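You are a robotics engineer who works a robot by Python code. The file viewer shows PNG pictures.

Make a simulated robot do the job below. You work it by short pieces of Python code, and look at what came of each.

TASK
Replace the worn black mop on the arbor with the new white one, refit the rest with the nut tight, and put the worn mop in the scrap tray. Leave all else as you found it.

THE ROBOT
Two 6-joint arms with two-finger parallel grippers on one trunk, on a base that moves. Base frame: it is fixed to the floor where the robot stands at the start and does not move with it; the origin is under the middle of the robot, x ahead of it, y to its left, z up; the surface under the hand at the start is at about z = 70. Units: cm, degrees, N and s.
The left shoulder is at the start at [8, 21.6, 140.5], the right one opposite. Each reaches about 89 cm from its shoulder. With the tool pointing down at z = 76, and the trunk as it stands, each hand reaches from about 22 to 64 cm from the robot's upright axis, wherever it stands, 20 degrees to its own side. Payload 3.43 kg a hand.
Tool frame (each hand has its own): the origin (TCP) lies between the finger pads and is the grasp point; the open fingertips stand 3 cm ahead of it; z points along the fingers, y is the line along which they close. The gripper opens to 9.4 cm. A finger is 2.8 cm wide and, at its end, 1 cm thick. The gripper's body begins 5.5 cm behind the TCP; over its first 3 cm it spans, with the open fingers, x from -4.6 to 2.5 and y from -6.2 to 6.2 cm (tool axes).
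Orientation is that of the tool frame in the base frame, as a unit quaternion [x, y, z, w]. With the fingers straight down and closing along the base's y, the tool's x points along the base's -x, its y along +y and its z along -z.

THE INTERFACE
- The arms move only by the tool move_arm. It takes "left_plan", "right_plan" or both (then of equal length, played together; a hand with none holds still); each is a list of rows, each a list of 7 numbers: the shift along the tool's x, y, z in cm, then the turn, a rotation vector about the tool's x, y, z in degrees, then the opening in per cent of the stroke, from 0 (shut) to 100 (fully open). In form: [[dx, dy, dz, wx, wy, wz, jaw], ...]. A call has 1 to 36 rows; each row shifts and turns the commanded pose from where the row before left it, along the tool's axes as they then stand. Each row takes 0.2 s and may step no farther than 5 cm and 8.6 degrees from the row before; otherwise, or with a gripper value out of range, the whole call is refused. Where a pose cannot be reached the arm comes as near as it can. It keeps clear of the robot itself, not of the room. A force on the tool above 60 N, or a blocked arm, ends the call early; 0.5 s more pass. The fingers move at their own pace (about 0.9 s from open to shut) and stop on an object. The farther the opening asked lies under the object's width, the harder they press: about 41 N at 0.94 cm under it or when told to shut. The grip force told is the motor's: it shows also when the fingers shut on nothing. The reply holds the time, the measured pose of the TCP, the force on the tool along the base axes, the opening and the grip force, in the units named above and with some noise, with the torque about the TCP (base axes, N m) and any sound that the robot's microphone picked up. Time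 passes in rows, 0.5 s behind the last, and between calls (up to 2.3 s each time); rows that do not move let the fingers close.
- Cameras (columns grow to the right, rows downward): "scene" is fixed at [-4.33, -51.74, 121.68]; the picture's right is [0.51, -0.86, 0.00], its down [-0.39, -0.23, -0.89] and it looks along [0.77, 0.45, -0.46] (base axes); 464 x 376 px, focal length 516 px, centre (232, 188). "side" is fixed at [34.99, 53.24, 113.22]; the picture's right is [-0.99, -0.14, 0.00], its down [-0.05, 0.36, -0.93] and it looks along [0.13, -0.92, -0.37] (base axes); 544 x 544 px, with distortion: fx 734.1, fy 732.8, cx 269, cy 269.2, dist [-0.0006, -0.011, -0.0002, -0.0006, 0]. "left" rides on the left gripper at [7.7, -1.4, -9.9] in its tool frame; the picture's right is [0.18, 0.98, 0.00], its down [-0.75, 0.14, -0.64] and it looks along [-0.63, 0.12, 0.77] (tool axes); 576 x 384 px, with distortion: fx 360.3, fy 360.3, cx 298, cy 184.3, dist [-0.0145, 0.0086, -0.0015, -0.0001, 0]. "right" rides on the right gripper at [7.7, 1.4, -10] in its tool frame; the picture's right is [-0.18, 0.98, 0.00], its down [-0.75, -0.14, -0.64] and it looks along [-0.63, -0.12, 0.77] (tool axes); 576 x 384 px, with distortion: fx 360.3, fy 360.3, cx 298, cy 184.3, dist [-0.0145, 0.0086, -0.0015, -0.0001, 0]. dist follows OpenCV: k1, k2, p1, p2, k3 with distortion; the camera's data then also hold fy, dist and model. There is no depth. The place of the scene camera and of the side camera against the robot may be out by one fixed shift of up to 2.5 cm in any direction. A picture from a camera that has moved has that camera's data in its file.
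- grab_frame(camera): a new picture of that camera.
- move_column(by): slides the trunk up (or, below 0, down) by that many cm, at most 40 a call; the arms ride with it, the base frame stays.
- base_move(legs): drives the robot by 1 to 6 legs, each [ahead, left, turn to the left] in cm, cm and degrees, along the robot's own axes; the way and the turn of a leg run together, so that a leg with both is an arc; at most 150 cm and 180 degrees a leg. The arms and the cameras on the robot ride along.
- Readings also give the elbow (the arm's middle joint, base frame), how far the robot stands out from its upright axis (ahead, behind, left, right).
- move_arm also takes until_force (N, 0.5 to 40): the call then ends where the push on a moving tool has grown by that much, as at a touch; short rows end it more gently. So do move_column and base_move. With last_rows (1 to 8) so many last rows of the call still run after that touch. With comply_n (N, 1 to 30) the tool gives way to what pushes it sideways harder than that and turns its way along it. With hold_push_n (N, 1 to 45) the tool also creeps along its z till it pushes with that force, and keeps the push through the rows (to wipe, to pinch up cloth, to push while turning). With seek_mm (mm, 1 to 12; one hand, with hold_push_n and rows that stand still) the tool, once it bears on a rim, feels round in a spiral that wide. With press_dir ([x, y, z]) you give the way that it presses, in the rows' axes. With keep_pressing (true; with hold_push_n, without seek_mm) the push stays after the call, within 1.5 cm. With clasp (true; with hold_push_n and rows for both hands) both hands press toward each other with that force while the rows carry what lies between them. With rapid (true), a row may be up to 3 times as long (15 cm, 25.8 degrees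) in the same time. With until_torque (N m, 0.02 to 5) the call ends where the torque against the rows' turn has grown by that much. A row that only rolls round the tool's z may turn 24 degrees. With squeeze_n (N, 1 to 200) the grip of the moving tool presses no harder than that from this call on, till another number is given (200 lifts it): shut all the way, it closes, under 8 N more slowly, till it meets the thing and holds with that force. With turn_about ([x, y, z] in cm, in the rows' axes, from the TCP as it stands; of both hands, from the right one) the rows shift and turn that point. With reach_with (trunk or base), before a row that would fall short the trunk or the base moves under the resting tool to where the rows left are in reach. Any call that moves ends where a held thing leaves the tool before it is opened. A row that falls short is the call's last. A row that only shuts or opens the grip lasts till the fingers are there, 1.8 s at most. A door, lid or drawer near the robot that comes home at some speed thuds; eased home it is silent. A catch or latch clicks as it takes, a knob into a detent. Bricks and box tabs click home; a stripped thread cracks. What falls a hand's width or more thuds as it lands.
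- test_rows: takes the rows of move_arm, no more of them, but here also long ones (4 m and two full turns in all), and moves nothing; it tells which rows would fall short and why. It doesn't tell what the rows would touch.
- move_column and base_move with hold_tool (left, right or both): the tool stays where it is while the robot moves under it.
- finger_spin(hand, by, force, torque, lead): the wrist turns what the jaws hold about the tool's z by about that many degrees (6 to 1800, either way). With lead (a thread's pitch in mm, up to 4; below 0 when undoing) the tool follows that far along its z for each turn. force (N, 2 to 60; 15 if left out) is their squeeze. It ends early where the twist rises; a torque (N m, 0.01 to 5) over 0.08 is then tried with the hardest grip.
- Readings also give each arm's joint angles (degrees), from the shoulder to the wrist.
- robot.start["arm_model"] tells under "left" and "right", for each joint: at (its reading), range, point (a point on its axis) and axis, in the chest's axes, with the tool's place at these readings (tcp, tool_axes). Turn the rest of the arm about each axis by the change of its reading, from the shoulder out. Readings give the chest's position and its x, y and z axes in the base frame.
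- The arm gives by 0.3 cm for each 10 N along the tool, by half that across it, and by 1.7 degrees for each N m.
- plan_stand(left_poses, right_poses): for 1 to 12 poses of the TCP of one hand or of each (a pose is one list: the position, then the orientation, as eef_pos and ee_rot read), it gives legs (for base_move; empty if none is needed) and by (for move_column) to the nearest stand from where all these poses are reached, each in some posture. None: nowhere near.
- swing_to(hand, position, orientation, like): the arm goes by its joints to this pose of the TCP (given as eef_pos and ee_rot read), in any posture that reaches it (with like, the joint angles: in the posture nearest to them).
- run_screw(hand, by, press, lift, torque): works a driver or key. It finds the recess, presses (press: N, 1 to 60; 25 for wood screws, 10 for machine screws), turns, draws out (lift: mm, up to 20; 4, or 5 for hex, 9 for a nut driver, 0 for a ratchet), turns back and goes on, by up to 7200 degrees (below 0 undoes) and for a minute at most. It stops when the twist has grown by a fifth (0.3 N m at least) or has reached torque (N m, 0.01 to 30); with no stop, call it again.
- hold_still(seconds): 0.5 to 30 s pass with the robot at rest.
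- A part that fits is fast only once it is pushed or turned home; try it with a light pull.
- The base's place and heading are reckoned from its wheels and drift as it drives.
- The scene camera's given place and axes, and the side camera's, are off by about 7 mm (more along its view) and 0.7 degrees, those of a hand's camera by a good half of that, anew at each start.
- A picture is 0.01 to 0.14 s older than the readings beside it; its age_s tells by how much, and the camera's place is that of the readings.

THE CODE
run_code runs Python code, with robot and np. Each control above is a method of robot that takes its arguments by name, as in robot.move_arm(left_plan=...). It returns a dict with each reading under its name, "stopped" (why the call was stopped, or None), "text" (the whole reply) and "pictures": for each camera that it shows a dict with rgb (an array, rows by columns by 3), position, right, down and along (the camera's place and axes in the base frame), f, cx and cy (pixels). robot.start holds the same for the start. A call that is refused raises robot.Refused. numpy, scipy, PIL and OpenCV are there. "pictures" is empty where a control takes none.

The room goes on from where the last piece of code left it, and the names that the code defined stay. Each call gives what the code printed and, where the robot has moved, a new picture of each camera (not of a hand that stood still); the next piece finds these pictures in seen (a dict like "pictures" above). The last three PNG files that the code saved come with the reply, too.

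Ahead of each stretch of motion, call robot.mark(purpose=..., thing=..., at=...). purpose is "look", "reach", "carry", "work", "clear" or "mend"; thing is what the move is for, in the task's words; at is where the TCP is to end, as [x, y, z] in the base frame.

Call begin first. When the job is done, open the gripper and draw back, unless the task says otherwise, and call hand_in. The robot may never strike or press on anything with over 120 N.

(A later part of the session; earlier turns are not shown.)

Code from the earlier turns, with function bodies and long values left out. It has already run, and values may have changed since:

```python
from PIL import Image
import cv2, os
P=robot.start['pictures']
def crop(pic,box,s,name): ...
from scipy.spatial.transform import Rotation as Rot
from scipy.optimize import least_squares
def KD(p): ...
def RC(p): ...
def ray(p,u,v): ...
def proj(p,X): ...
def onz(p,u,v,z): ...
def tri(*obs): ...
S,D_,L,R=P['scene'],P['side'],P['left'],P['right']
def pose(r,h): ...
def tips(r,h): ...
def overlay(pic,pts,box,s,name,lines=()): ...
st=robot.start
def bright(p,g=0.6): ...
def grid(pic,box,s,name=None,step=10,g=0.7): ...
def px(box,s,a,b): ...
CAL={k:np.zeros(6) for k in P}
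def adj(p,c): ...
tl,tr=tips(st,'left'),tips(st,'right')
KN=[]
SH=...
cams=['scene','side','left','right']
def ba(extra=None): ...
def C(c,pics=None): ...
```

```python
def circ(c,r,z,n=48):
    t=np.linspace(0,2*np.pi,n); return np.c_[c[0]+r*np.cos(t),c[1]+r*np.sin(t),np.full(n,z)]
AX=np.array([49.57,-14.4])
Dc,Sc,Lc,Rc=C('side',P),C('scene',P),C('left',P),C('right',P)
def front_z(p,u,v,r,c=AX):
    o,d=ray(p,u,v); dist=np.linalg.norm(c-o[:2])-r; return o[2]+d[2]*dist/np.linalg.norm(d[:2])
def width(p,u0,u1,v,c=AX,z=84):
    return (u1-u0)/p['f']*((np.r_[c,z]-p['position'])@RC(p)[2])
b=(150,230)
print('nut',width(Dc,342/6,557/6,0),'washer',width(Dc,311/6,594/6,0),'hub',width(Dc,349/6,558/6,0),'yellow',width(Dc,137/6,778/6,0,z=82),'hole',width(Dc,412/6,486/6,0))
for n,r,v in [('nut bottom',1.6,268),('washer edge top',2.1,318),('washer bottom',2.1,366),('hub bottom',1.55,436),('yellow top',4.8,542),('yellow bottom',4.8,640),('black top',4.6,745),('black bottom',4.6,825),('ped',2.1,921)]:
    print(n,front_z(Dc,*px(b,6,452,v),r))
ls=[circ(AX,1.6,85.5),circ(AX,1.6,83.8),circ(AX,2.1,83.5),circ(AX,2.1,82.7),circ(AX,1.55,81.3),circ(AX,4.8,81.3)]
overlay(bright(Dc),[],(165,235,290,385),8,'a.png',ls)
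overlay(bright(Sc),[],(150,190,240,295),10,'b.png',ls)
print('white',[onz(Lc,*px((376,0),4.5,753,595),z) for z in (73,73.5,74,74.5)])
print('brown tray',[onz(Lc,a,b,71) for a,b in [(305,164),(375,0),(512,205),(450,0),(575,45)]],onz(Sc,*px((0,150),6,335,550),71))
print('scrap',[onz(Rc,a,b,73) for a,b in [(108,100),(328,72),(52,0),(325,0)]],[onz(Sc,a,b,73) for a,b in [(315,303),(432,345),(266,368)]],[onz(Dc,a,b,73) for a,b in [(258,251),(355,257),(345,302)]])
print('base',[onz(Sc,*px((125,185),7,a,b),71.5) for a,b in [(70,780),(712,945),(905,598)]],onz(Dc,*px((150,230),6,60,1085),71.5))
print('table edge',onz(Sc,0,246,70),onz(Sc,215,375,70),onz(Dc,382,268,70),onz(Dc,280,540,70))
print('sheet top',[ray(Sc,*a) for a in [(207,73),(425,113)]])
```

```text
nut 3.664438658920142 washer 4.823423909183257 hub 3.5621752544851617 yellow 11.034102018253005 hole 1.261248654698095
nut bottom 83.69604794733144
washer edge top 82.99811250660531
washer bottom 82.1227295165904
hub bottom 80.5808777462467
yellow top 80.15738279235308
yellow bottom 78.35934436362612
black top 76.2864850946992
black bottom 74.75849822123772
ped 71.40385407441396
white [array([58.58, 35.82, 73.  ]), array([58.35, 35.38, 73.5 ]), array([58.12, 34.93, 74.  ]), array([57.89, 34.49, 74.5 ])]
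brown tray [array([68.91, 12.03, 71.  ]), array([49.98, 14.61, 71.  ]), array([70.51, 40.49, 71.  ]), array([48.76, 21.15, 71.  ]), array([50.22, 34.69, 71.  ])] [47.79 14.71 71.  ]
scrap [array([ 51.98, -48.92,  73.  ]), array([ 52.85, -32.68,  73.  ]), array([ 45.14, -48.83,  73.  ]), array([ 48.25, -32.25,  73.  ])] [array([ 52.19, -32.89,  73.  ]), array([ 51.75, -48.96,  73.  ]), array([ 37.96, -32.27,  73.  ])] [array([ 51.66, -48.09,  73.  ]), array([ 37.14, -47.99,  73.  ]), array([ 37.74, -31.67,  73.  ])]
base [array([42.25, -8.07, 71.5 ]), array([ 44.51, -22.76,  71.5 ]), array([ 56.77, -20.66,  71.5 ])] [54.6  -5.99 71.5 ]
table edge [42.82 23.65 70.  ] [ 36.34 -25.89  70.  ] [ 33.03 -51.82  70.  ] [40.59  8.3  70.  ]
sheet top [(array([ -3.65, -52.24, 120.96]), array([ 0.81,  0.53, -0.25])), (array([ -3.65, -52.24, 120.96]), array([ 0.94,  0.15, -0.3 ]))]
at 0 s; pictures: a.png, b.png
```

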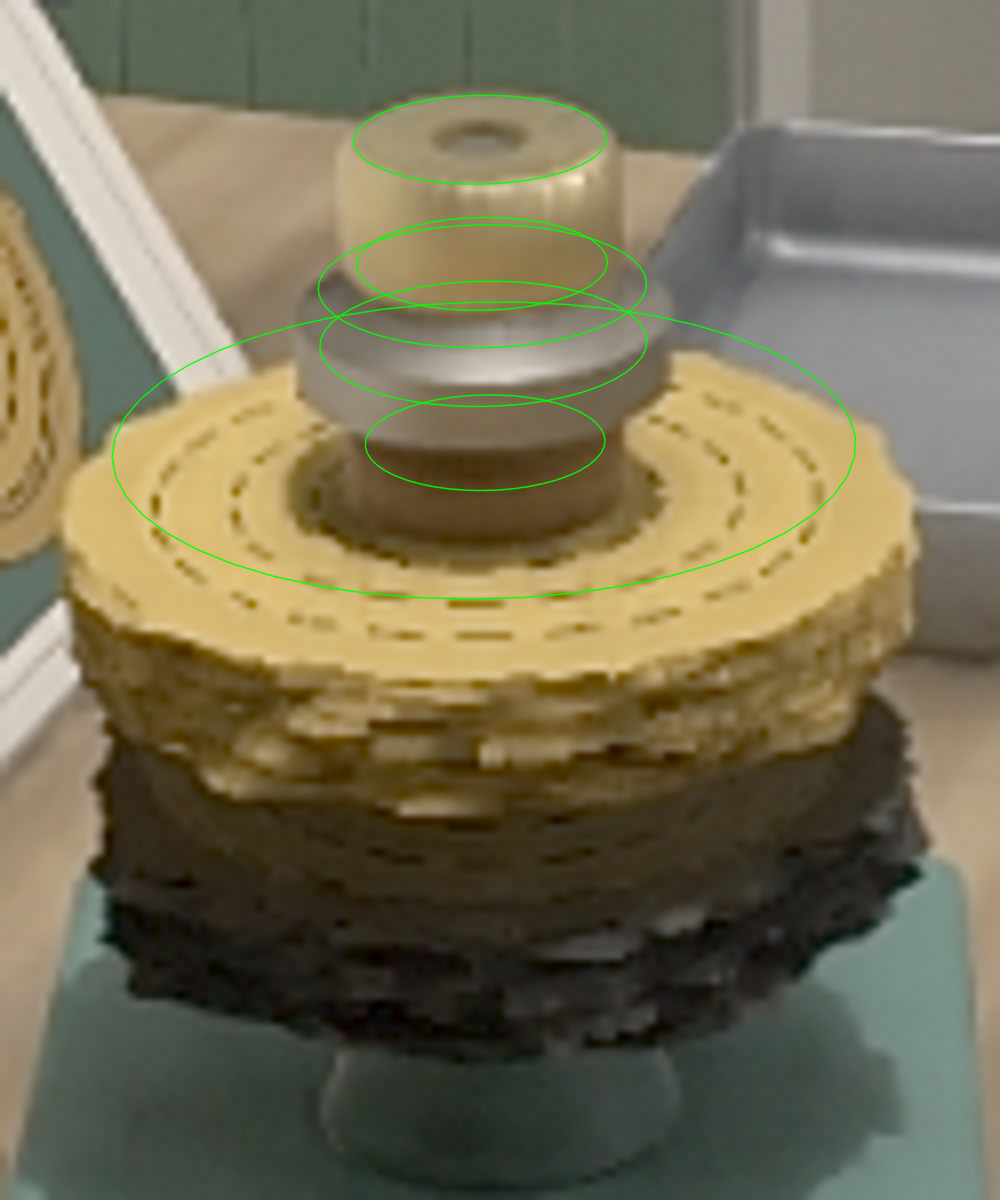

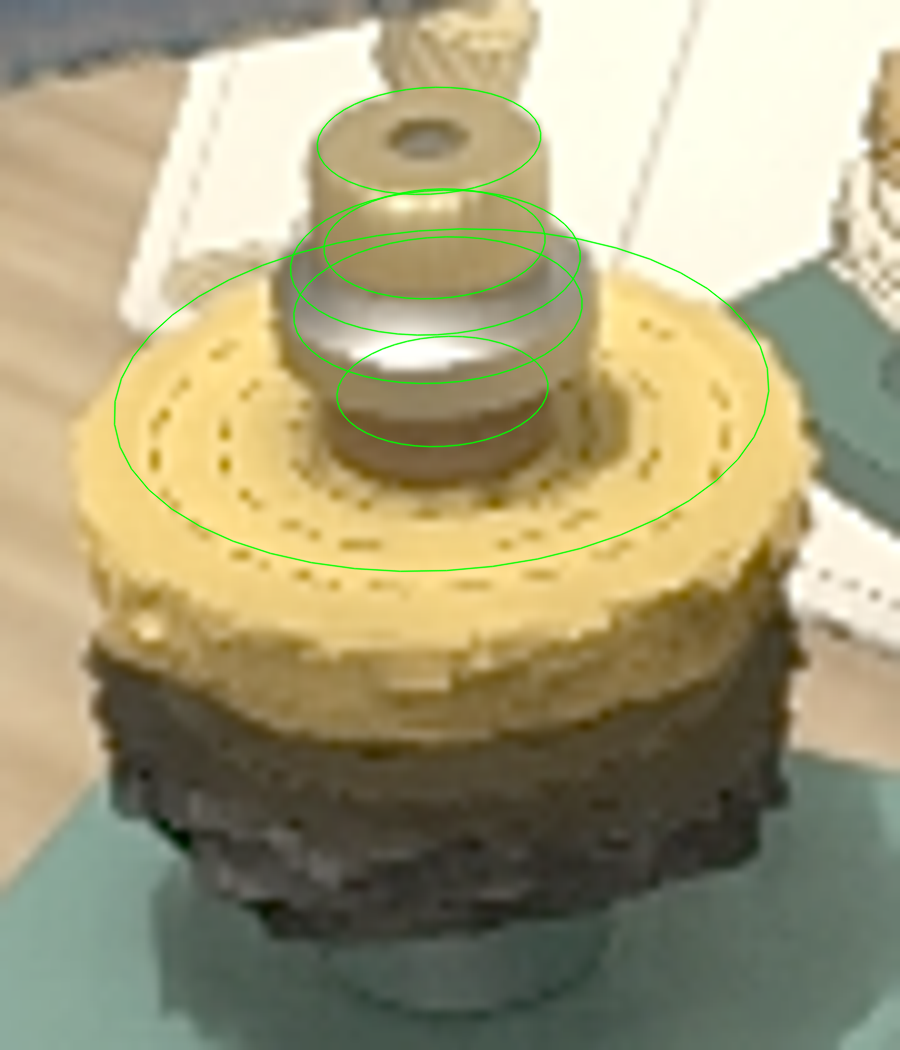

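```python
from scipy.interpolate import PchipInterpolator, CubicSpline
DOWN=Rot.from_quat([0,1,0,0])
def yawq(a): return Rot.from_euler('z',a,degrees=True)*DOWN
def yaw_of(q): return (q*DOWN.inv()).as_euler('zyx',degrees=True)
last=robot.start
CMD={h:[*pose(last,h),100.] for h in('left','right')}
def sync(h,r=None):
    p,q=pose(r or last,h); CMD[h][0]=p; CMD[h][1]=q
def show(r,hs=('left','right')):
    print('t',r['time'],'stopped',r['stopped'],'chest z',r['chest position'][2])
    for h in hs:
        p,q=pose(r,h); print(' ',h,p,'yaw/tilt',yaw_of(q),'F',r[h+'_force'],'T',r[h+'_ft_torque'],'gap',r[h+'_finger_gap'],'grip',r[h+'_gripper_force'],'q',r[h+'_joint angles'])
    ks=('time','left_','right_','trunk travel','robot x','stands out','chest ')
    for ln in r['text'].split('\n'):
        if not ln.startswith(ks): print('  >',ln)
def J(gap): return float(np.clip(gap/9.4*100,0,100))
def smooth_path(pts,rad):
    pts=[np.array(p,float) for p in pts]; out=[pts[0]]
    for i in range(1,len(pts)-1):
        a,b,c=pts[i-1:i+2]; la,lc=np.linalg.norm(a-b),np.linalg.norm(c-b)
        r=rad[i-1] if hasattr(rad,'__len__') else rad
        A=b+(a-b)/la*min(r,la*(.5 if i>1 else 1)); B=b+(c-b)/lc*min(r,lc*(.5 if i<len(pts)-2 else 1))
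        out+=[(1-t)**2*A+2*t*(1-t)*b+t*t*B for t in np.linspace(0,1,12)]
    out.append(pts[-1]); return np.array(out)
def plan(h,way,q=None,jaw=None,v=2.5,n=None,rad=3,jw=(0,1),qw=(0,1),start=None):
    p0,q0,j0=start or CMD[h]
    q1=q if q is not None else q0; j1=j0 if jaw is None else jaw
    path=smooth_path([p0]+list(way),rad); s=np.r_[0,np.cumsum(np.linalg.norm(np.diff(path,axis=0),axis=1))]
    rv=(q0.inv()*q1).as_rotvec(); ang=np.degrees(np.linalg.norm(rv))
    if n is None: n=int(max(2,np.ceil(s[-1]/v*1.3),np.ceil(ang/8*1.35/(qw[1]-qw[0]))))
    t=(np.arange(n)+.5)/n; w=np.minimum(1,np.minimum(t,1-t)/.25+.1); u=np.cumsum(w)/w.sum()
    fr=lambda x,ab: float(np.clip((x-ab[0])/(ab[1]-ab[0]),0,1))
    return [[np.array([np.interp(x*s[-1],s,path[:,k]) for k in range(3)]),q0*Rot.from_rotvec(rv*fr(x,qw)),j0+(j1-j0)*fr(x,jw)] for x in u]
def rows(h,ps):
    p,q,_=CMD[h]; out=[]
    for P1,Q1,j in ps:
        out.append([*map(float,q.inv().apply(P1-p)),*map(float,np.degrees((q.inv()*Q1).as_rotvec())),float(j)]); p,q=P1,Q1
    return out
LOG=[]
def go(left=None,right=None,**kw):
    global last
    d={k:list(v) for k,v in(('left',left),('right',right)) if v}
    n=max(len(v) for v in d.values())
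    for k in d: d[k]+=[d[k][-1]]*(n-len(d[k]))
    r=robot.move_arm(**{k+'_plan':rows(k,v) for k,v in d.items()},**kw); last=r; LOG.append(r)
    for k,v in d.items():
        CMD[k]=list(v[-1])
        if r['stopped'] or 'hold_push_n' in kw or 'comply_n' in kw: sync(k)
    show(r,tuple(d)); return r
def stay(h,n=1,jaw=None,start=None):
    p,q,j=start or CMD[h]; return [[p,q,j if jaw is None else jaw]]*n
def test(h,pts):
    ps=[[np.array(p,float),DOWN,100] for p in pts]
    r=robot.test_rows(**{h+'_plan':rows(h,ps)}); print(h,r['text'] if isinstance(r,dict) else r)
test('right',[(49.6,-14.4,92.5),(49.6,-14.4,80),(50,-27,73.2),(43.5,-27.6,73.2),(48,1.5,75.2),(45,-40.3,75.5)])
test('left',[(58.2,35,85),(58.2,35,75.5),(49.6,-14.4,92),(49.6,-14.4,79.8)])
```

```text
right right hand would fall short: row 5 (row 5: the arm would meet the other arm; short by 3.1 cm and 0.0 degrees; another posture of the arm reaches the last pose; with reach_with the robot looks for a place from which the rows are in reach)
left every row is in reach
at 0 s; pictures: scene, side
```

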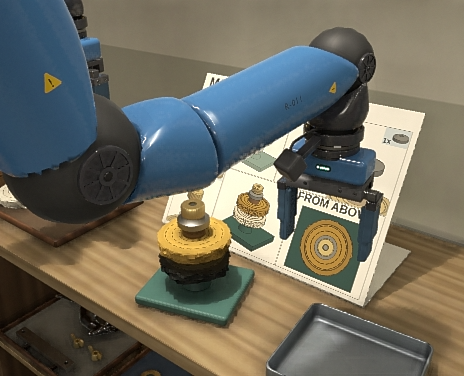

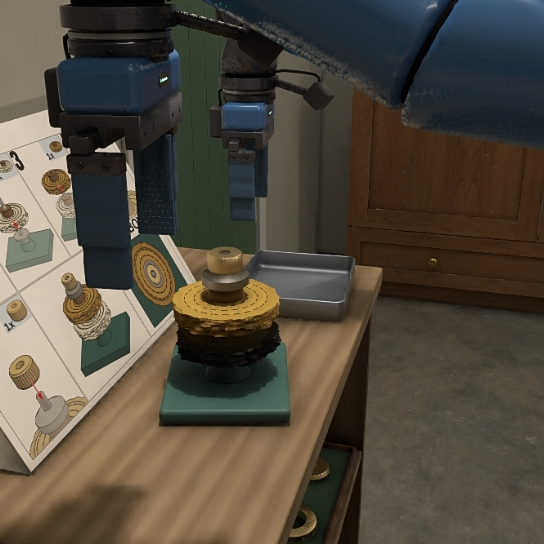

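```python
robot.mark(purpose='reach',thing='nut',at=[49.57,-14.4,87.0])
CMD['right'][1]=DOWN; CMD['left'][1]=DOWN
ps=plan('right',[(50.1,-27,91.2),(49.57,-14.4,90.6)],jaw=J(5.6),v=3,rad=5)
r=go(right=ps)
print(r['pictures'].keys())
```

```text
t 2.6 stopped None chest z 140.5
  right [ 49.45 -14.49  90.65] yaw/tilt [-0.23 -0.11  0.11] F [-0.4, -0.4, 0.3] T [-0.01, 0.02, -0.02] gap 6.11 grip 0.1 q [-9.6, 10.9, 0.0, 95.7, 0.0, -106.5, 9.8]
  > right joints allow a turn about the tool's z of: [160.0, -180.0]
dict_keys([])
at 3 s; pictures: scene, right, side
```

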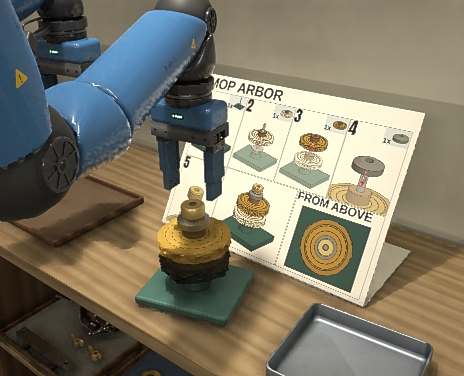

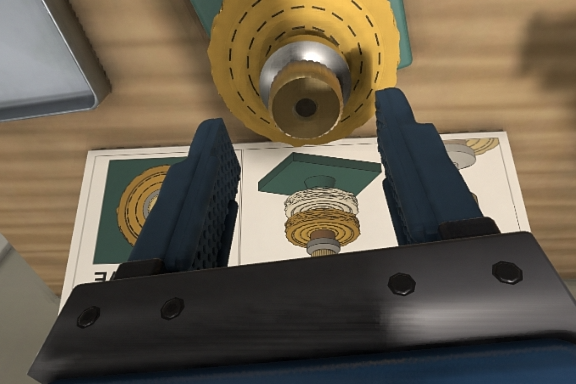

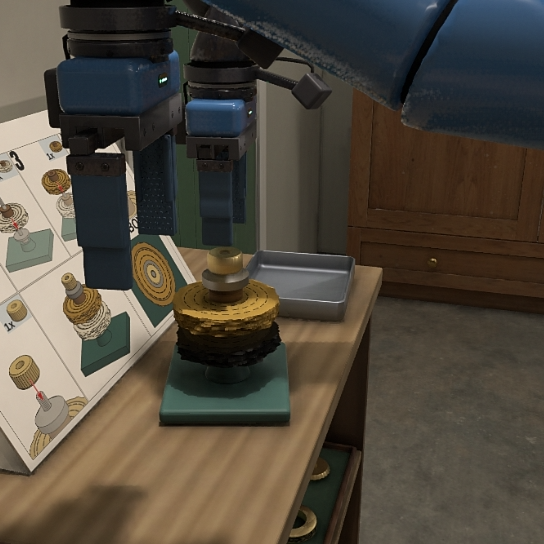

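```python
r=robot.grab_frame(camera='right'); print(r.keys() if isinstance(r,dict) else r)
print(r.get('text'))
crop(seen['scene'],(195,65,435,260),5,'a.png')
ls=[circ(AX,1.8,85.4),circ(AX,.6,85.5),circ(AX,2.4,83.15),circ(AX,5.5,80.5)]
overlay(bright(C('right')),tips(last,'right'),(190,0,430,200),5,'b.png',ls)
overlay(bright(C('side')),tips(last,'right'),(175,190,280,310),9,'c.png',ls)
```

```text
dict_keys(['stopped', 'text', 'taken', 'pictures'])
taken
at 3 s; pictures: a.png, b.png, c.png
```

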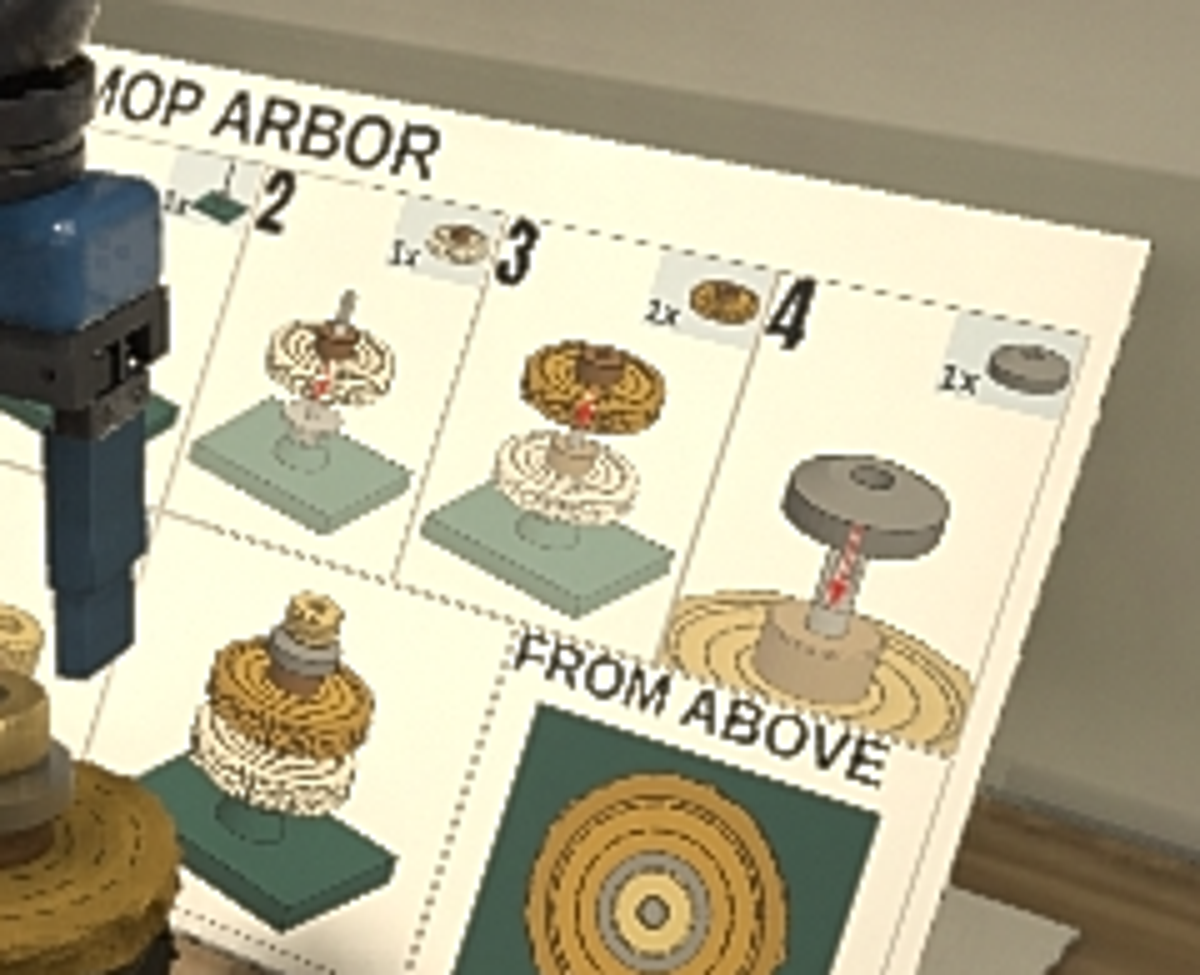

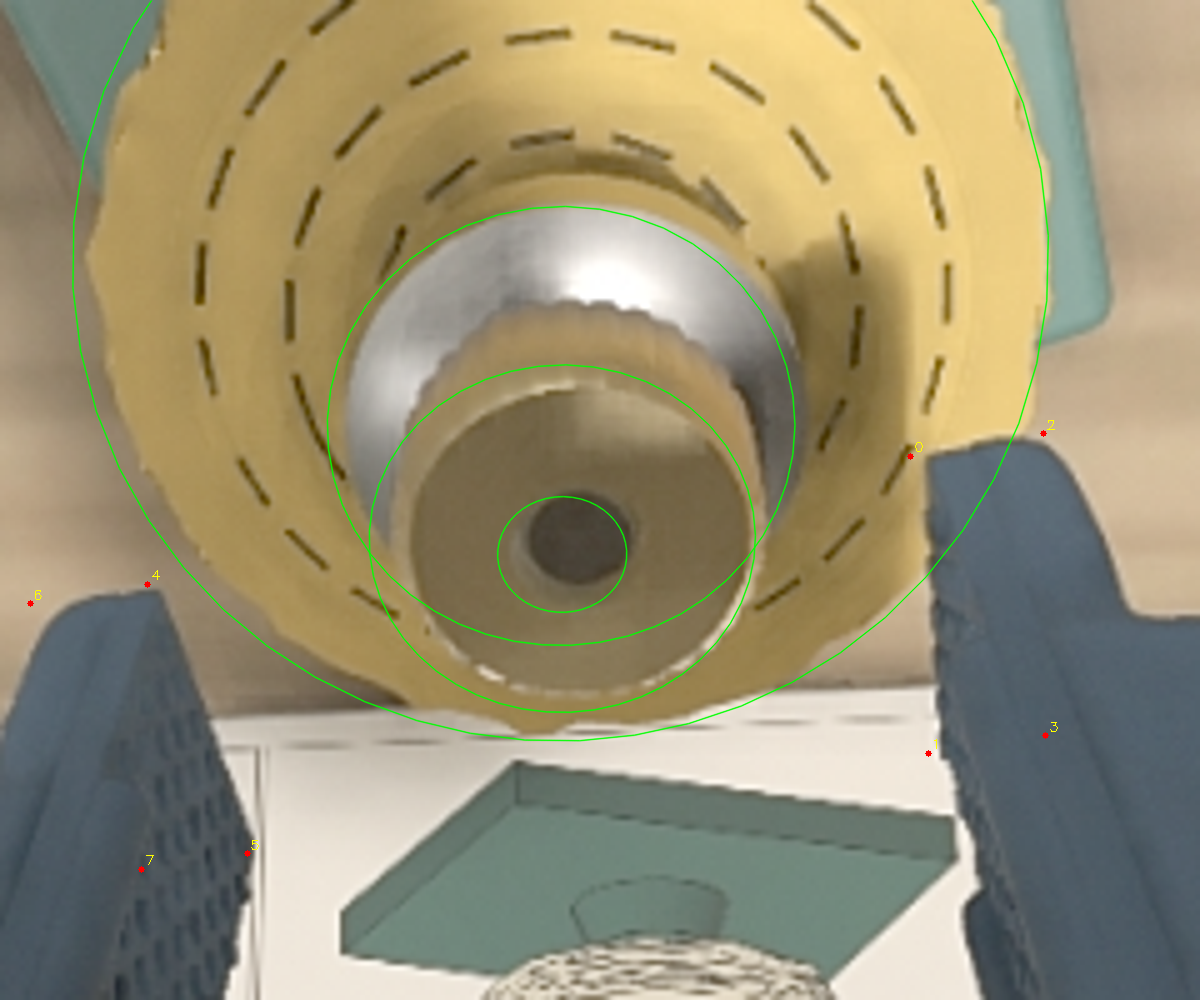

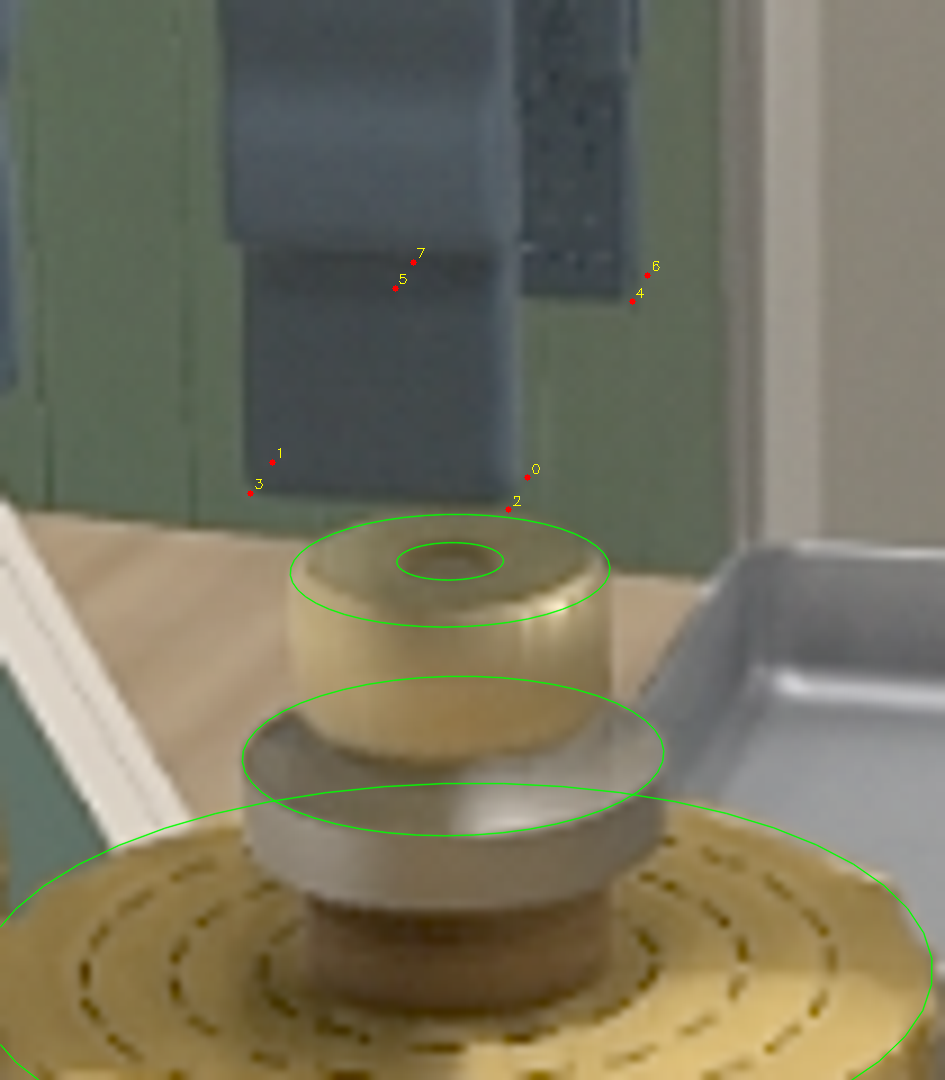

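```python
REF={'over_nut':(dict(seen),last)}
p=CMD['right'][0]
ps=plan('right',[(p[0]+.06,p[1]+.12,86.75)],jaw=J(4.6),v=1.2)
ps+=stay('right',1,jaw=0,start=ps[-1])+stay('right',3,jaw=0,start=ps[-1])
r=go(right=ps,squeeze_n=20)
```

```text
t 5.6 stopped None chest z 140.5
  right [ 49.54 -14.43  86.66] yaw/tilt [-0.11  0.11 -0.11] F [0.1, -3.5, 0.6] T [-0.01, -0.04, 0.03] gap 3.51 grip 20.1 q [-9.9, 10.6, 0.0, 88.9, -0.1, -99.6, 10.1]
  > right joints allow a turn about the tool's z of: [160.0, -180.0]
at 6 s; pictures: scene, right, side
```

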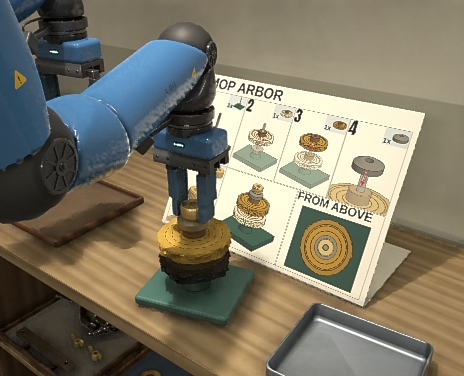

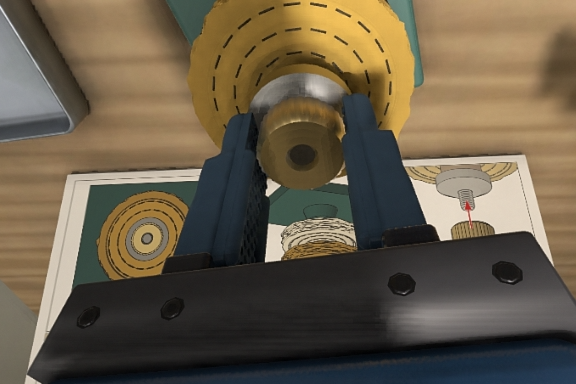

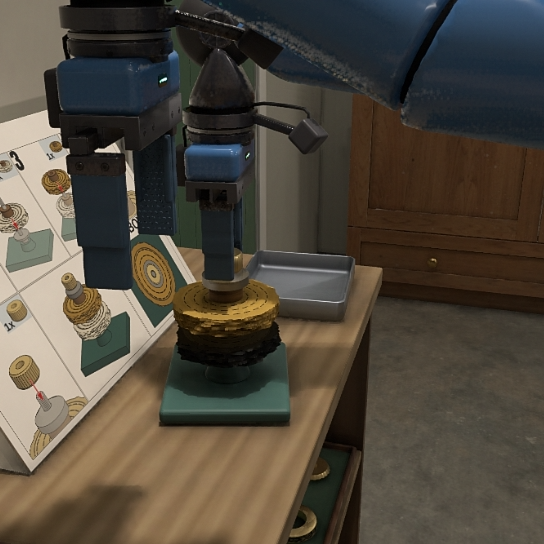

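```python
REF['grip_nut']=(dict(seen),last)
print(CMD['right'][0])
def toolcam(name,pics,r):
    p,q=pose(r,name); c=dict(pics[name]); c['position']=q.inv().apply(c['position']-p)
    for k in('right','down','along'): c[k]=q.inv().apply(c[k])
    return c
for k,(pp,rr) in {**REF,'st':(P,st)}.items():
    c=toolcam('right',pp,rr); print(k,c['position'],RC(c).round(4).tolist())
ls=[circ(AX,1.8,85.4),circ(AX,.6,85.5),circ(AX,2.4,83.15),circ(AX,5.5,80.5)]
overlay(bright(C('right')),tips(last,'right'),(210,40,400,210),6,'b.png',ls)
overlay(bright(C('side')),tips(last,'right'),(175,210,280,320),9,'c.png',ls)
crop(seen['right'],(420,155,530,245),10,'a.png')
```

```text
[ 49.63 -14.28  86.75]
over_nut [ 7.76  1.67 -9.89] [[-0.1846, 0.9828, 0.0005], [-0.7544, -0.1414, -0.641], [-0.63, -0.1187, 0.7675]]
grip_nut [  7.66   1.58 -10.  ] [[-0.1838, 0.983, -0.0045], [-0.7535, -0.1438, -0.6416], [-0.6313, -0.1145, 0.7671]]
st [ 7.8   1.58 -9.92] [[-0.1858, 0.9826, 0.001], [-0.7536, -0.1418, -0.6419], [-0.6306, -0.12, 0.7668]]
at 6 s; pictures: b.png, c.png, a.png
```

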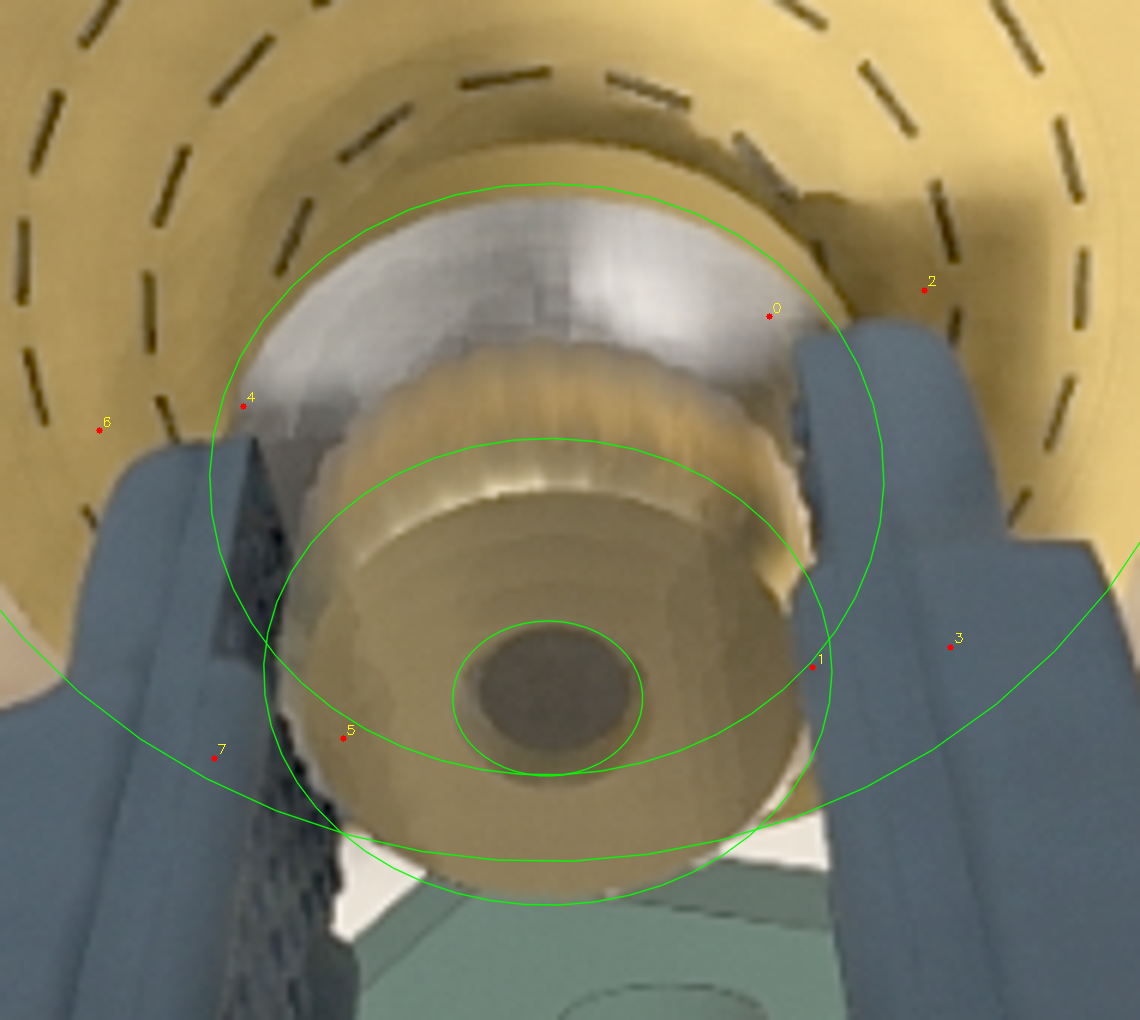

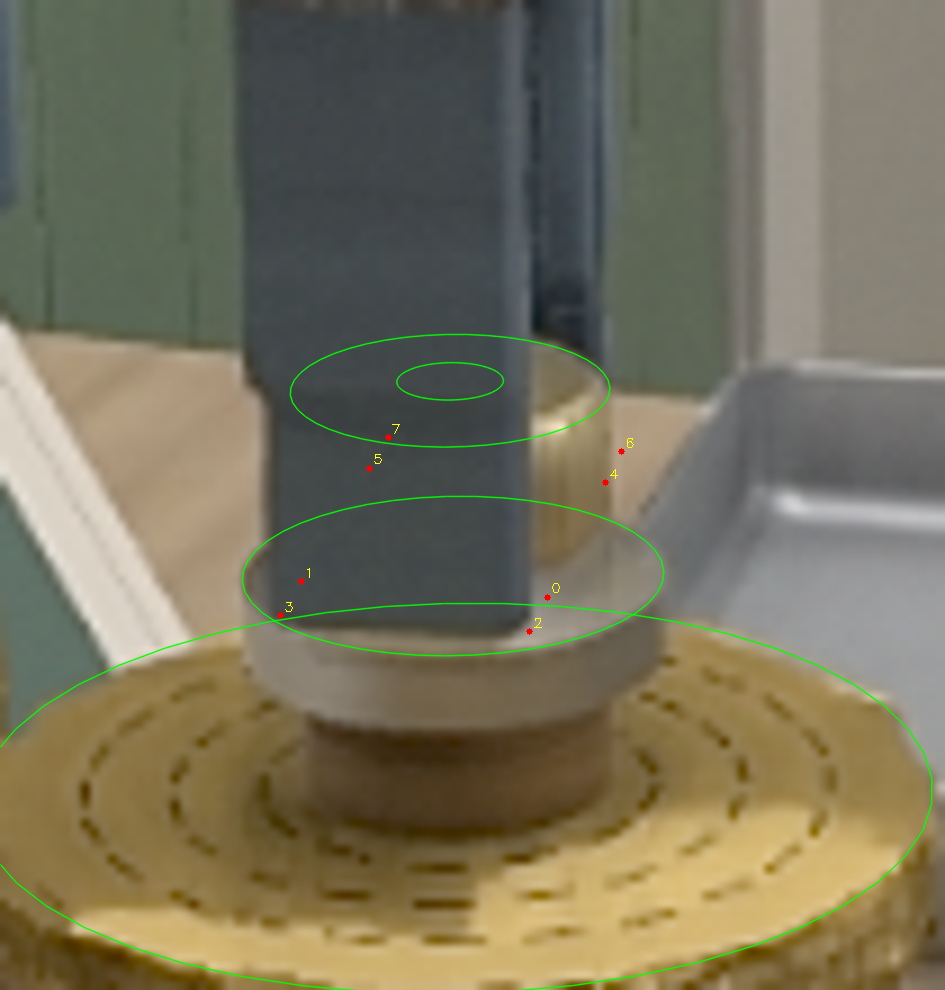

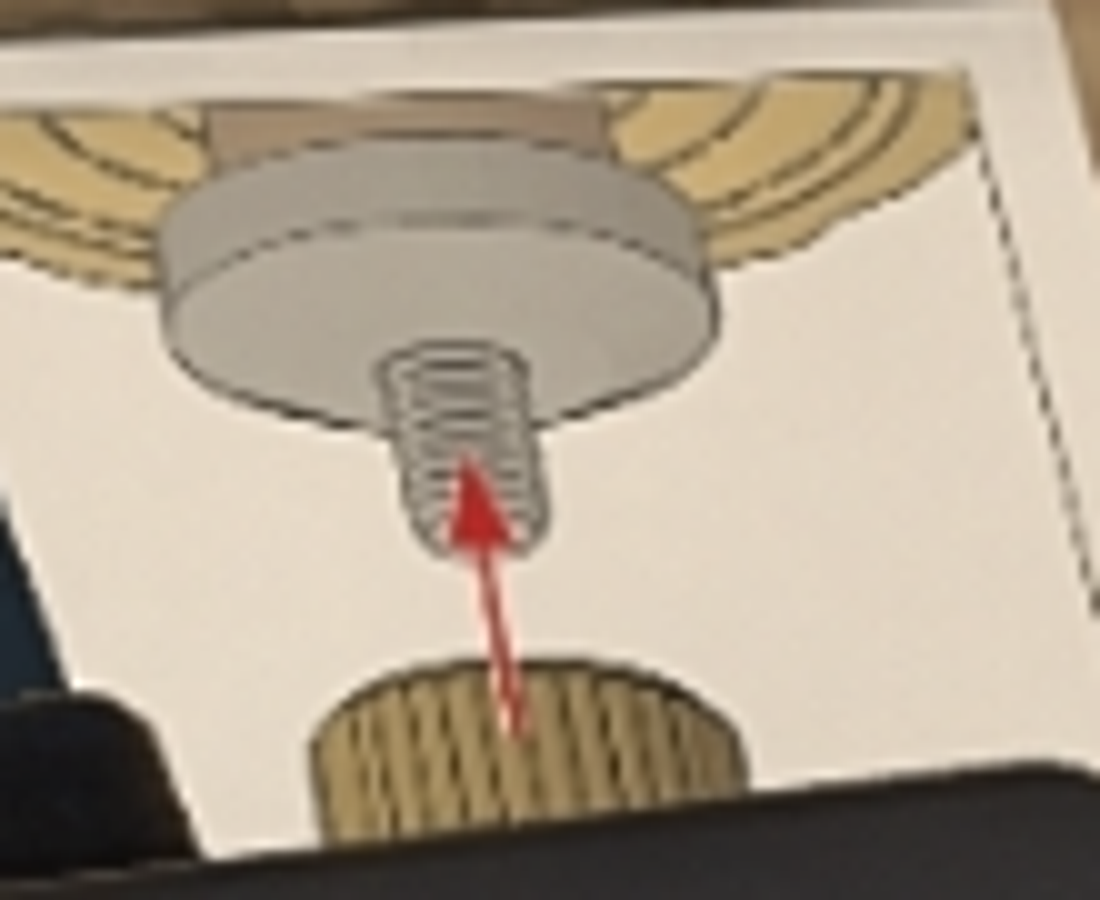

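```python
robot.mark(purpose='work',thing='nut',at=[49.57,-14.37,88.6])
r=robot.finger_spin(hand='right',by=-720,force=20,torque=1.2,lead=-1.5); last=r; show(r,('right',))
```

```text
t 64.8 stopped None chest z 140.5
  right [ 49.46 -14.42  86.93] yaw/tilt [-0.23 -0.11 -0.46] F [0.5, 0.3, -0.4] T [0.0, -0.03, 0.0] gap 5.41 grip 0.0 q [-10.1, 10.3, 0.0, 89.7, -0.4, -99.9, 10.4]
  > fingers rolled: -720.0
  > strokes: 6
at 65 s; pictures: scene, right, side
```

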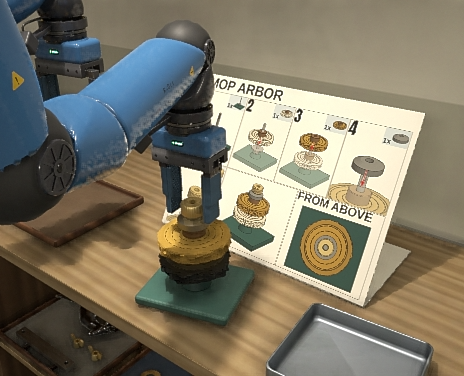

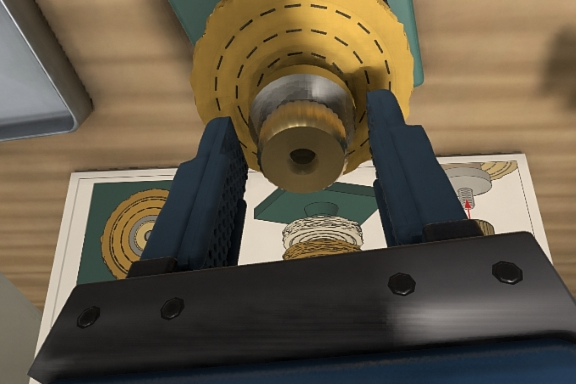

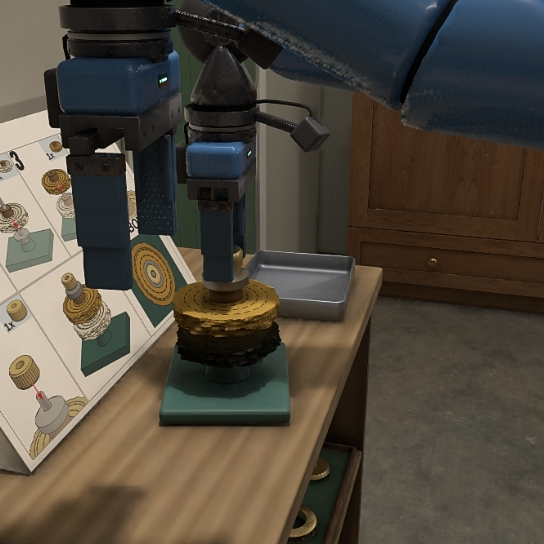

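```python
REF['spin1']=(dict(seen),last)
print(seen['right']['position'],REF['grip_nut'][0]['right']['position'])
ls=[circ(AX,1.6,85.85),circ(AX,.6,85.85),circ(AX,2.4,83.15)]
overlay(bright(C('right')),tips(last,'right'),(210,40,400,210),6,'b.png',ls)
a=grid(P['scene'],(170,190,220,240),10);b=grid(seen['scene'],(170,190,220,240),10)
Image.fromarray(np.hstack([a,b])).save('a.png')
a=grid(P['side'],(195,235,255,305),9);b=grid(seen['side'],(195,235,255,305),9)
Image.fromarray(np.hstack([a,b])).save('c.png')
```

```text
[ 41.71 -12.65  96.71] [ 41.9  -12.81  96.67]
at 65 s; pictures: b.png, a.png, c.png
```

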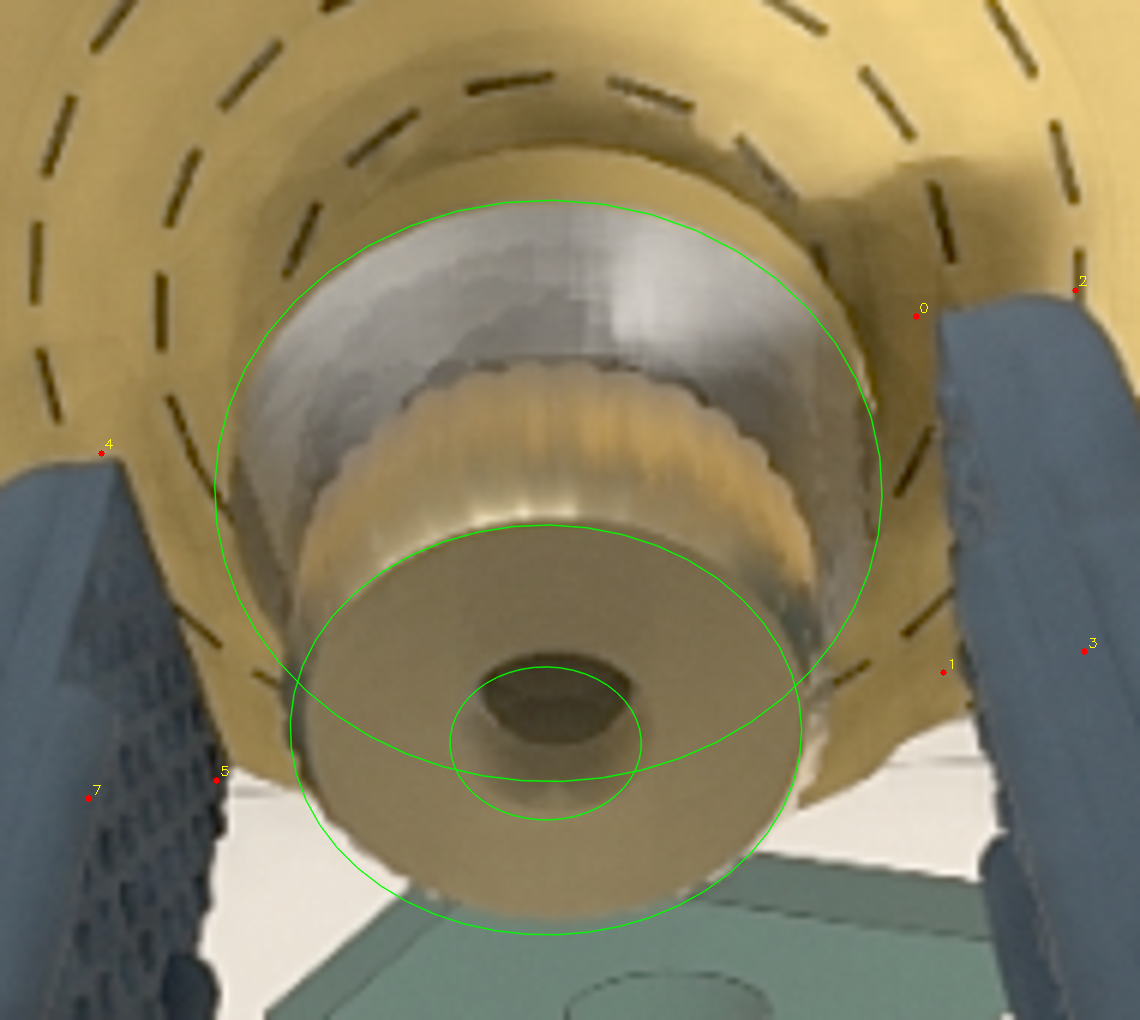

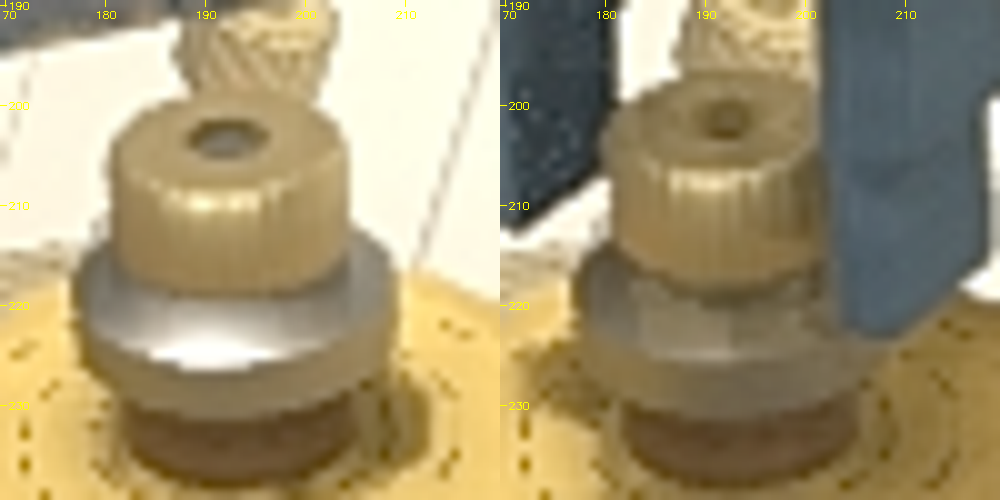

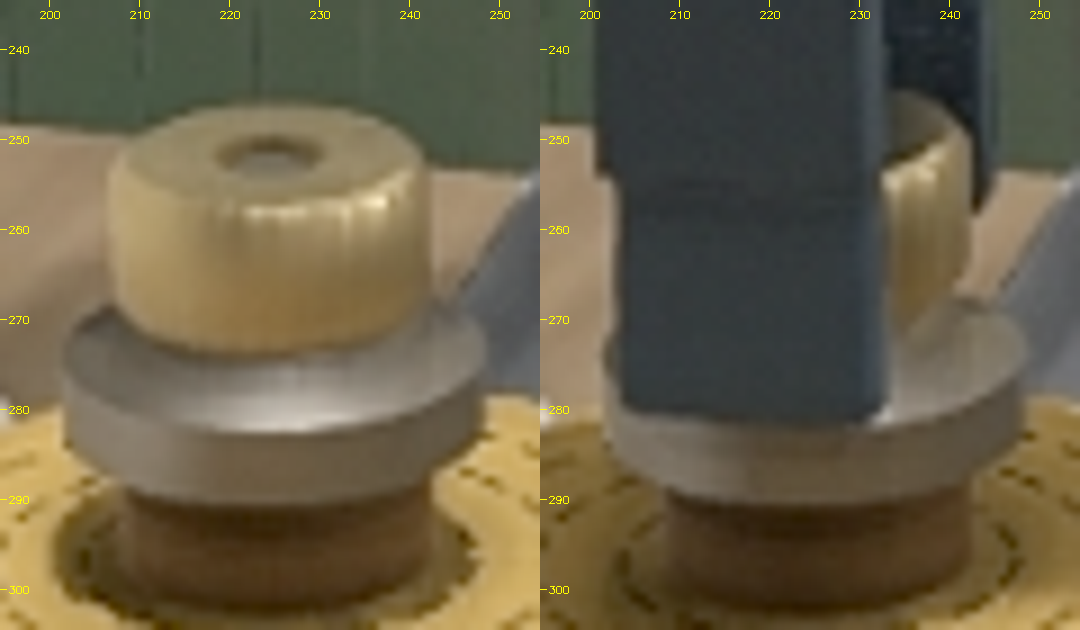

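```python
import time
t0=time.time()
r=robot.finger_spin(hand='right',by=-1800,force=15,lead=-1.5); last=r; show(r,('right',)); print(time.time()-t0)
```

```text
t 127.9 stopped it has come off its thread and is still held chest z 140.5
  right [ 49.55 -14.4   87.62] yaw/tilt [160.42  -0.09  -0.13] F [-0.3, -0.1, -1.9] T [-0.01, 0.0, 0.01] gap 3.42 grip 12.3 q [-9.9, 10.5, 0.0, 91.0, -0.1, -101.2, -150.6]
  > fingers rolled: -880.0
  > strokes: 6
  > stopped: it has come off its thread and is still held
167.57341837882996
at 128 s; pictures: scene, right, side
```

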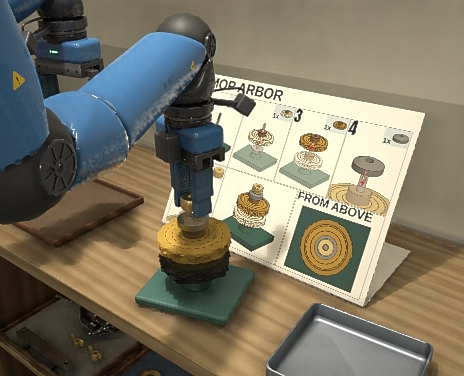

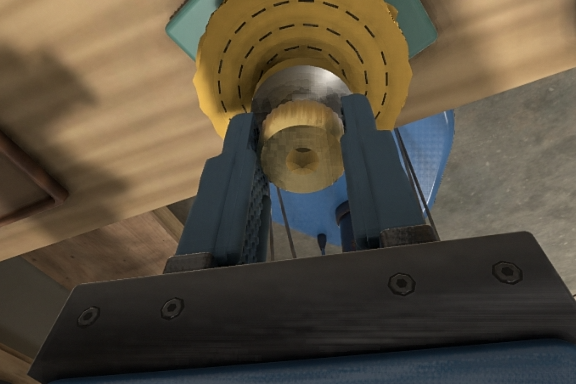

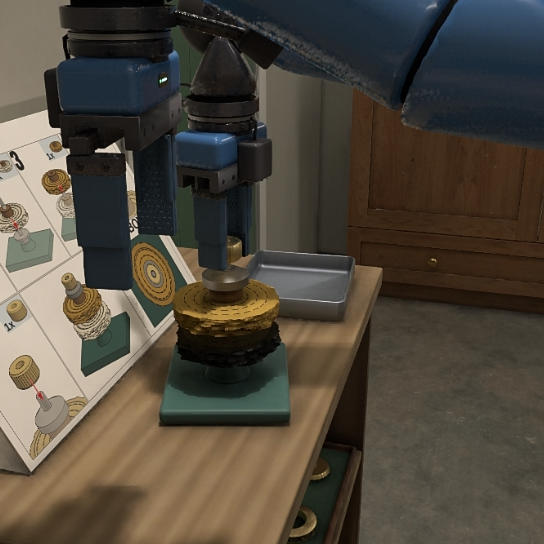

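```python
REF['nut_off']=(dict(seen),last)
sync('right'); CMD['right'][0]=np.array([49.54,-14.39,87.62]); CMD['right'][1]=yawq(160.2); CMD['right'][2]=0
NUTP=np.array([43.8,-27.6])
robot.mark(purpose='carry',thing='nut',at=[*NUTP,73.15])
p=CMD['right'][0]
r=go(right=plan('right',[p+[0,0,1.9]],n=4),until_force=6,squeeze_n=20)
if not r['stopped']:
    p=CMD['right'][0]
    ps=plan('right',[p+[0,0,1.2],(*NUTP,90.0),(*NUTP,74.6)],q=DOWN,n=34,rad=[1,5],qw=(0.02,.8))
    r=go(right=ps)
```

```text
t 129.3 stopped stopped in row 4 (right hand): the force on the tool changed by as much as was asked; the commanded pose now lies on the row's line, as far along as the tool got chest z 140.5
  right [ 49.38 -14.28  88.85] yaw/tilt [160.42   0.02  -0.11] F [-1.5, -0.6, 1.3] T [0.02, -0.01, 0.01] gap 3.41 grip 20.7 q [-10.0, 10.6, 0.0, 92.8, -0.1, -103.4, -150.6]
  > right joints allow a turn about the tool's z of: [320.0, -20.0]
  > stopped in row 4 (right hand): the force on the tool changed by as much as was asked; the commanded pose now lies on the row's line, as far along as the tool got
at 129 s; pictures: scene, right, side
```

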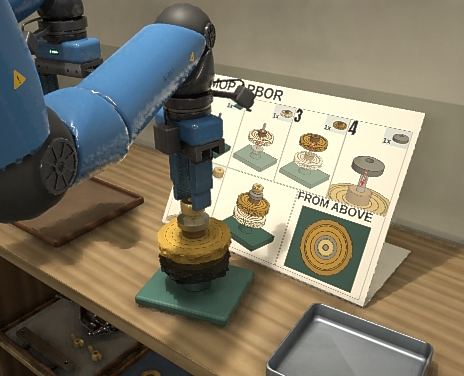

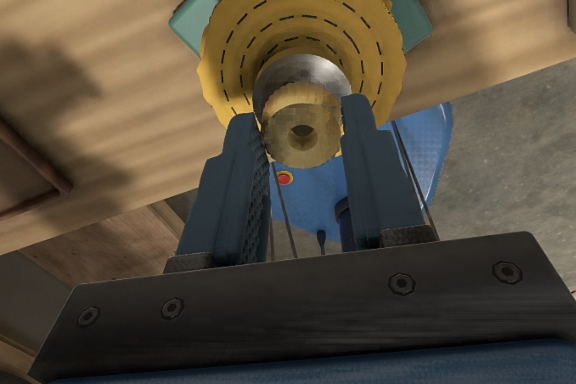

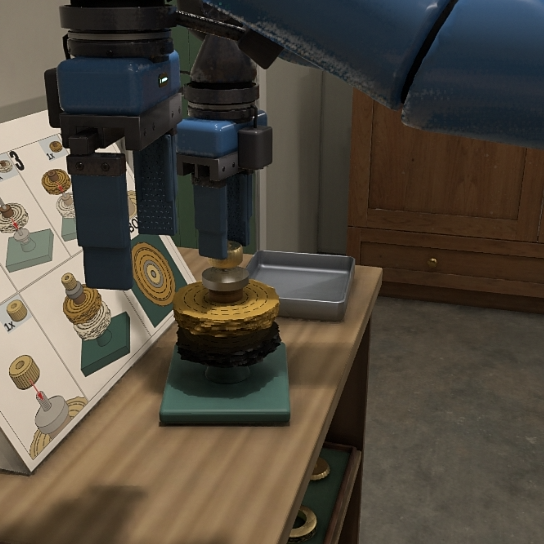

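```python
REF['nut_slip']=(dict(seen),last)
A=REF['nut_off'][0]
Image.fromarray(np.hstack([grid(A['right'],(230,50,380,210),4.5),grid(seen['right'],(230,50,380,210),4.5)])).save('a.png')
Image.fromarray(np.hstack([grid(A['side'],(190,220,260,305),9),grid(seen['side'],(190,220,260,305),9)])).save('b.png')
Image.fromarray(np.hstack([grid(A['scene'],(165,180,225,240),10),grid(seen['scene'],(165,180,225,240),10)])).save('c.png')
```

```text
at 129 s; pictures: a.png, b.png, c.png
```

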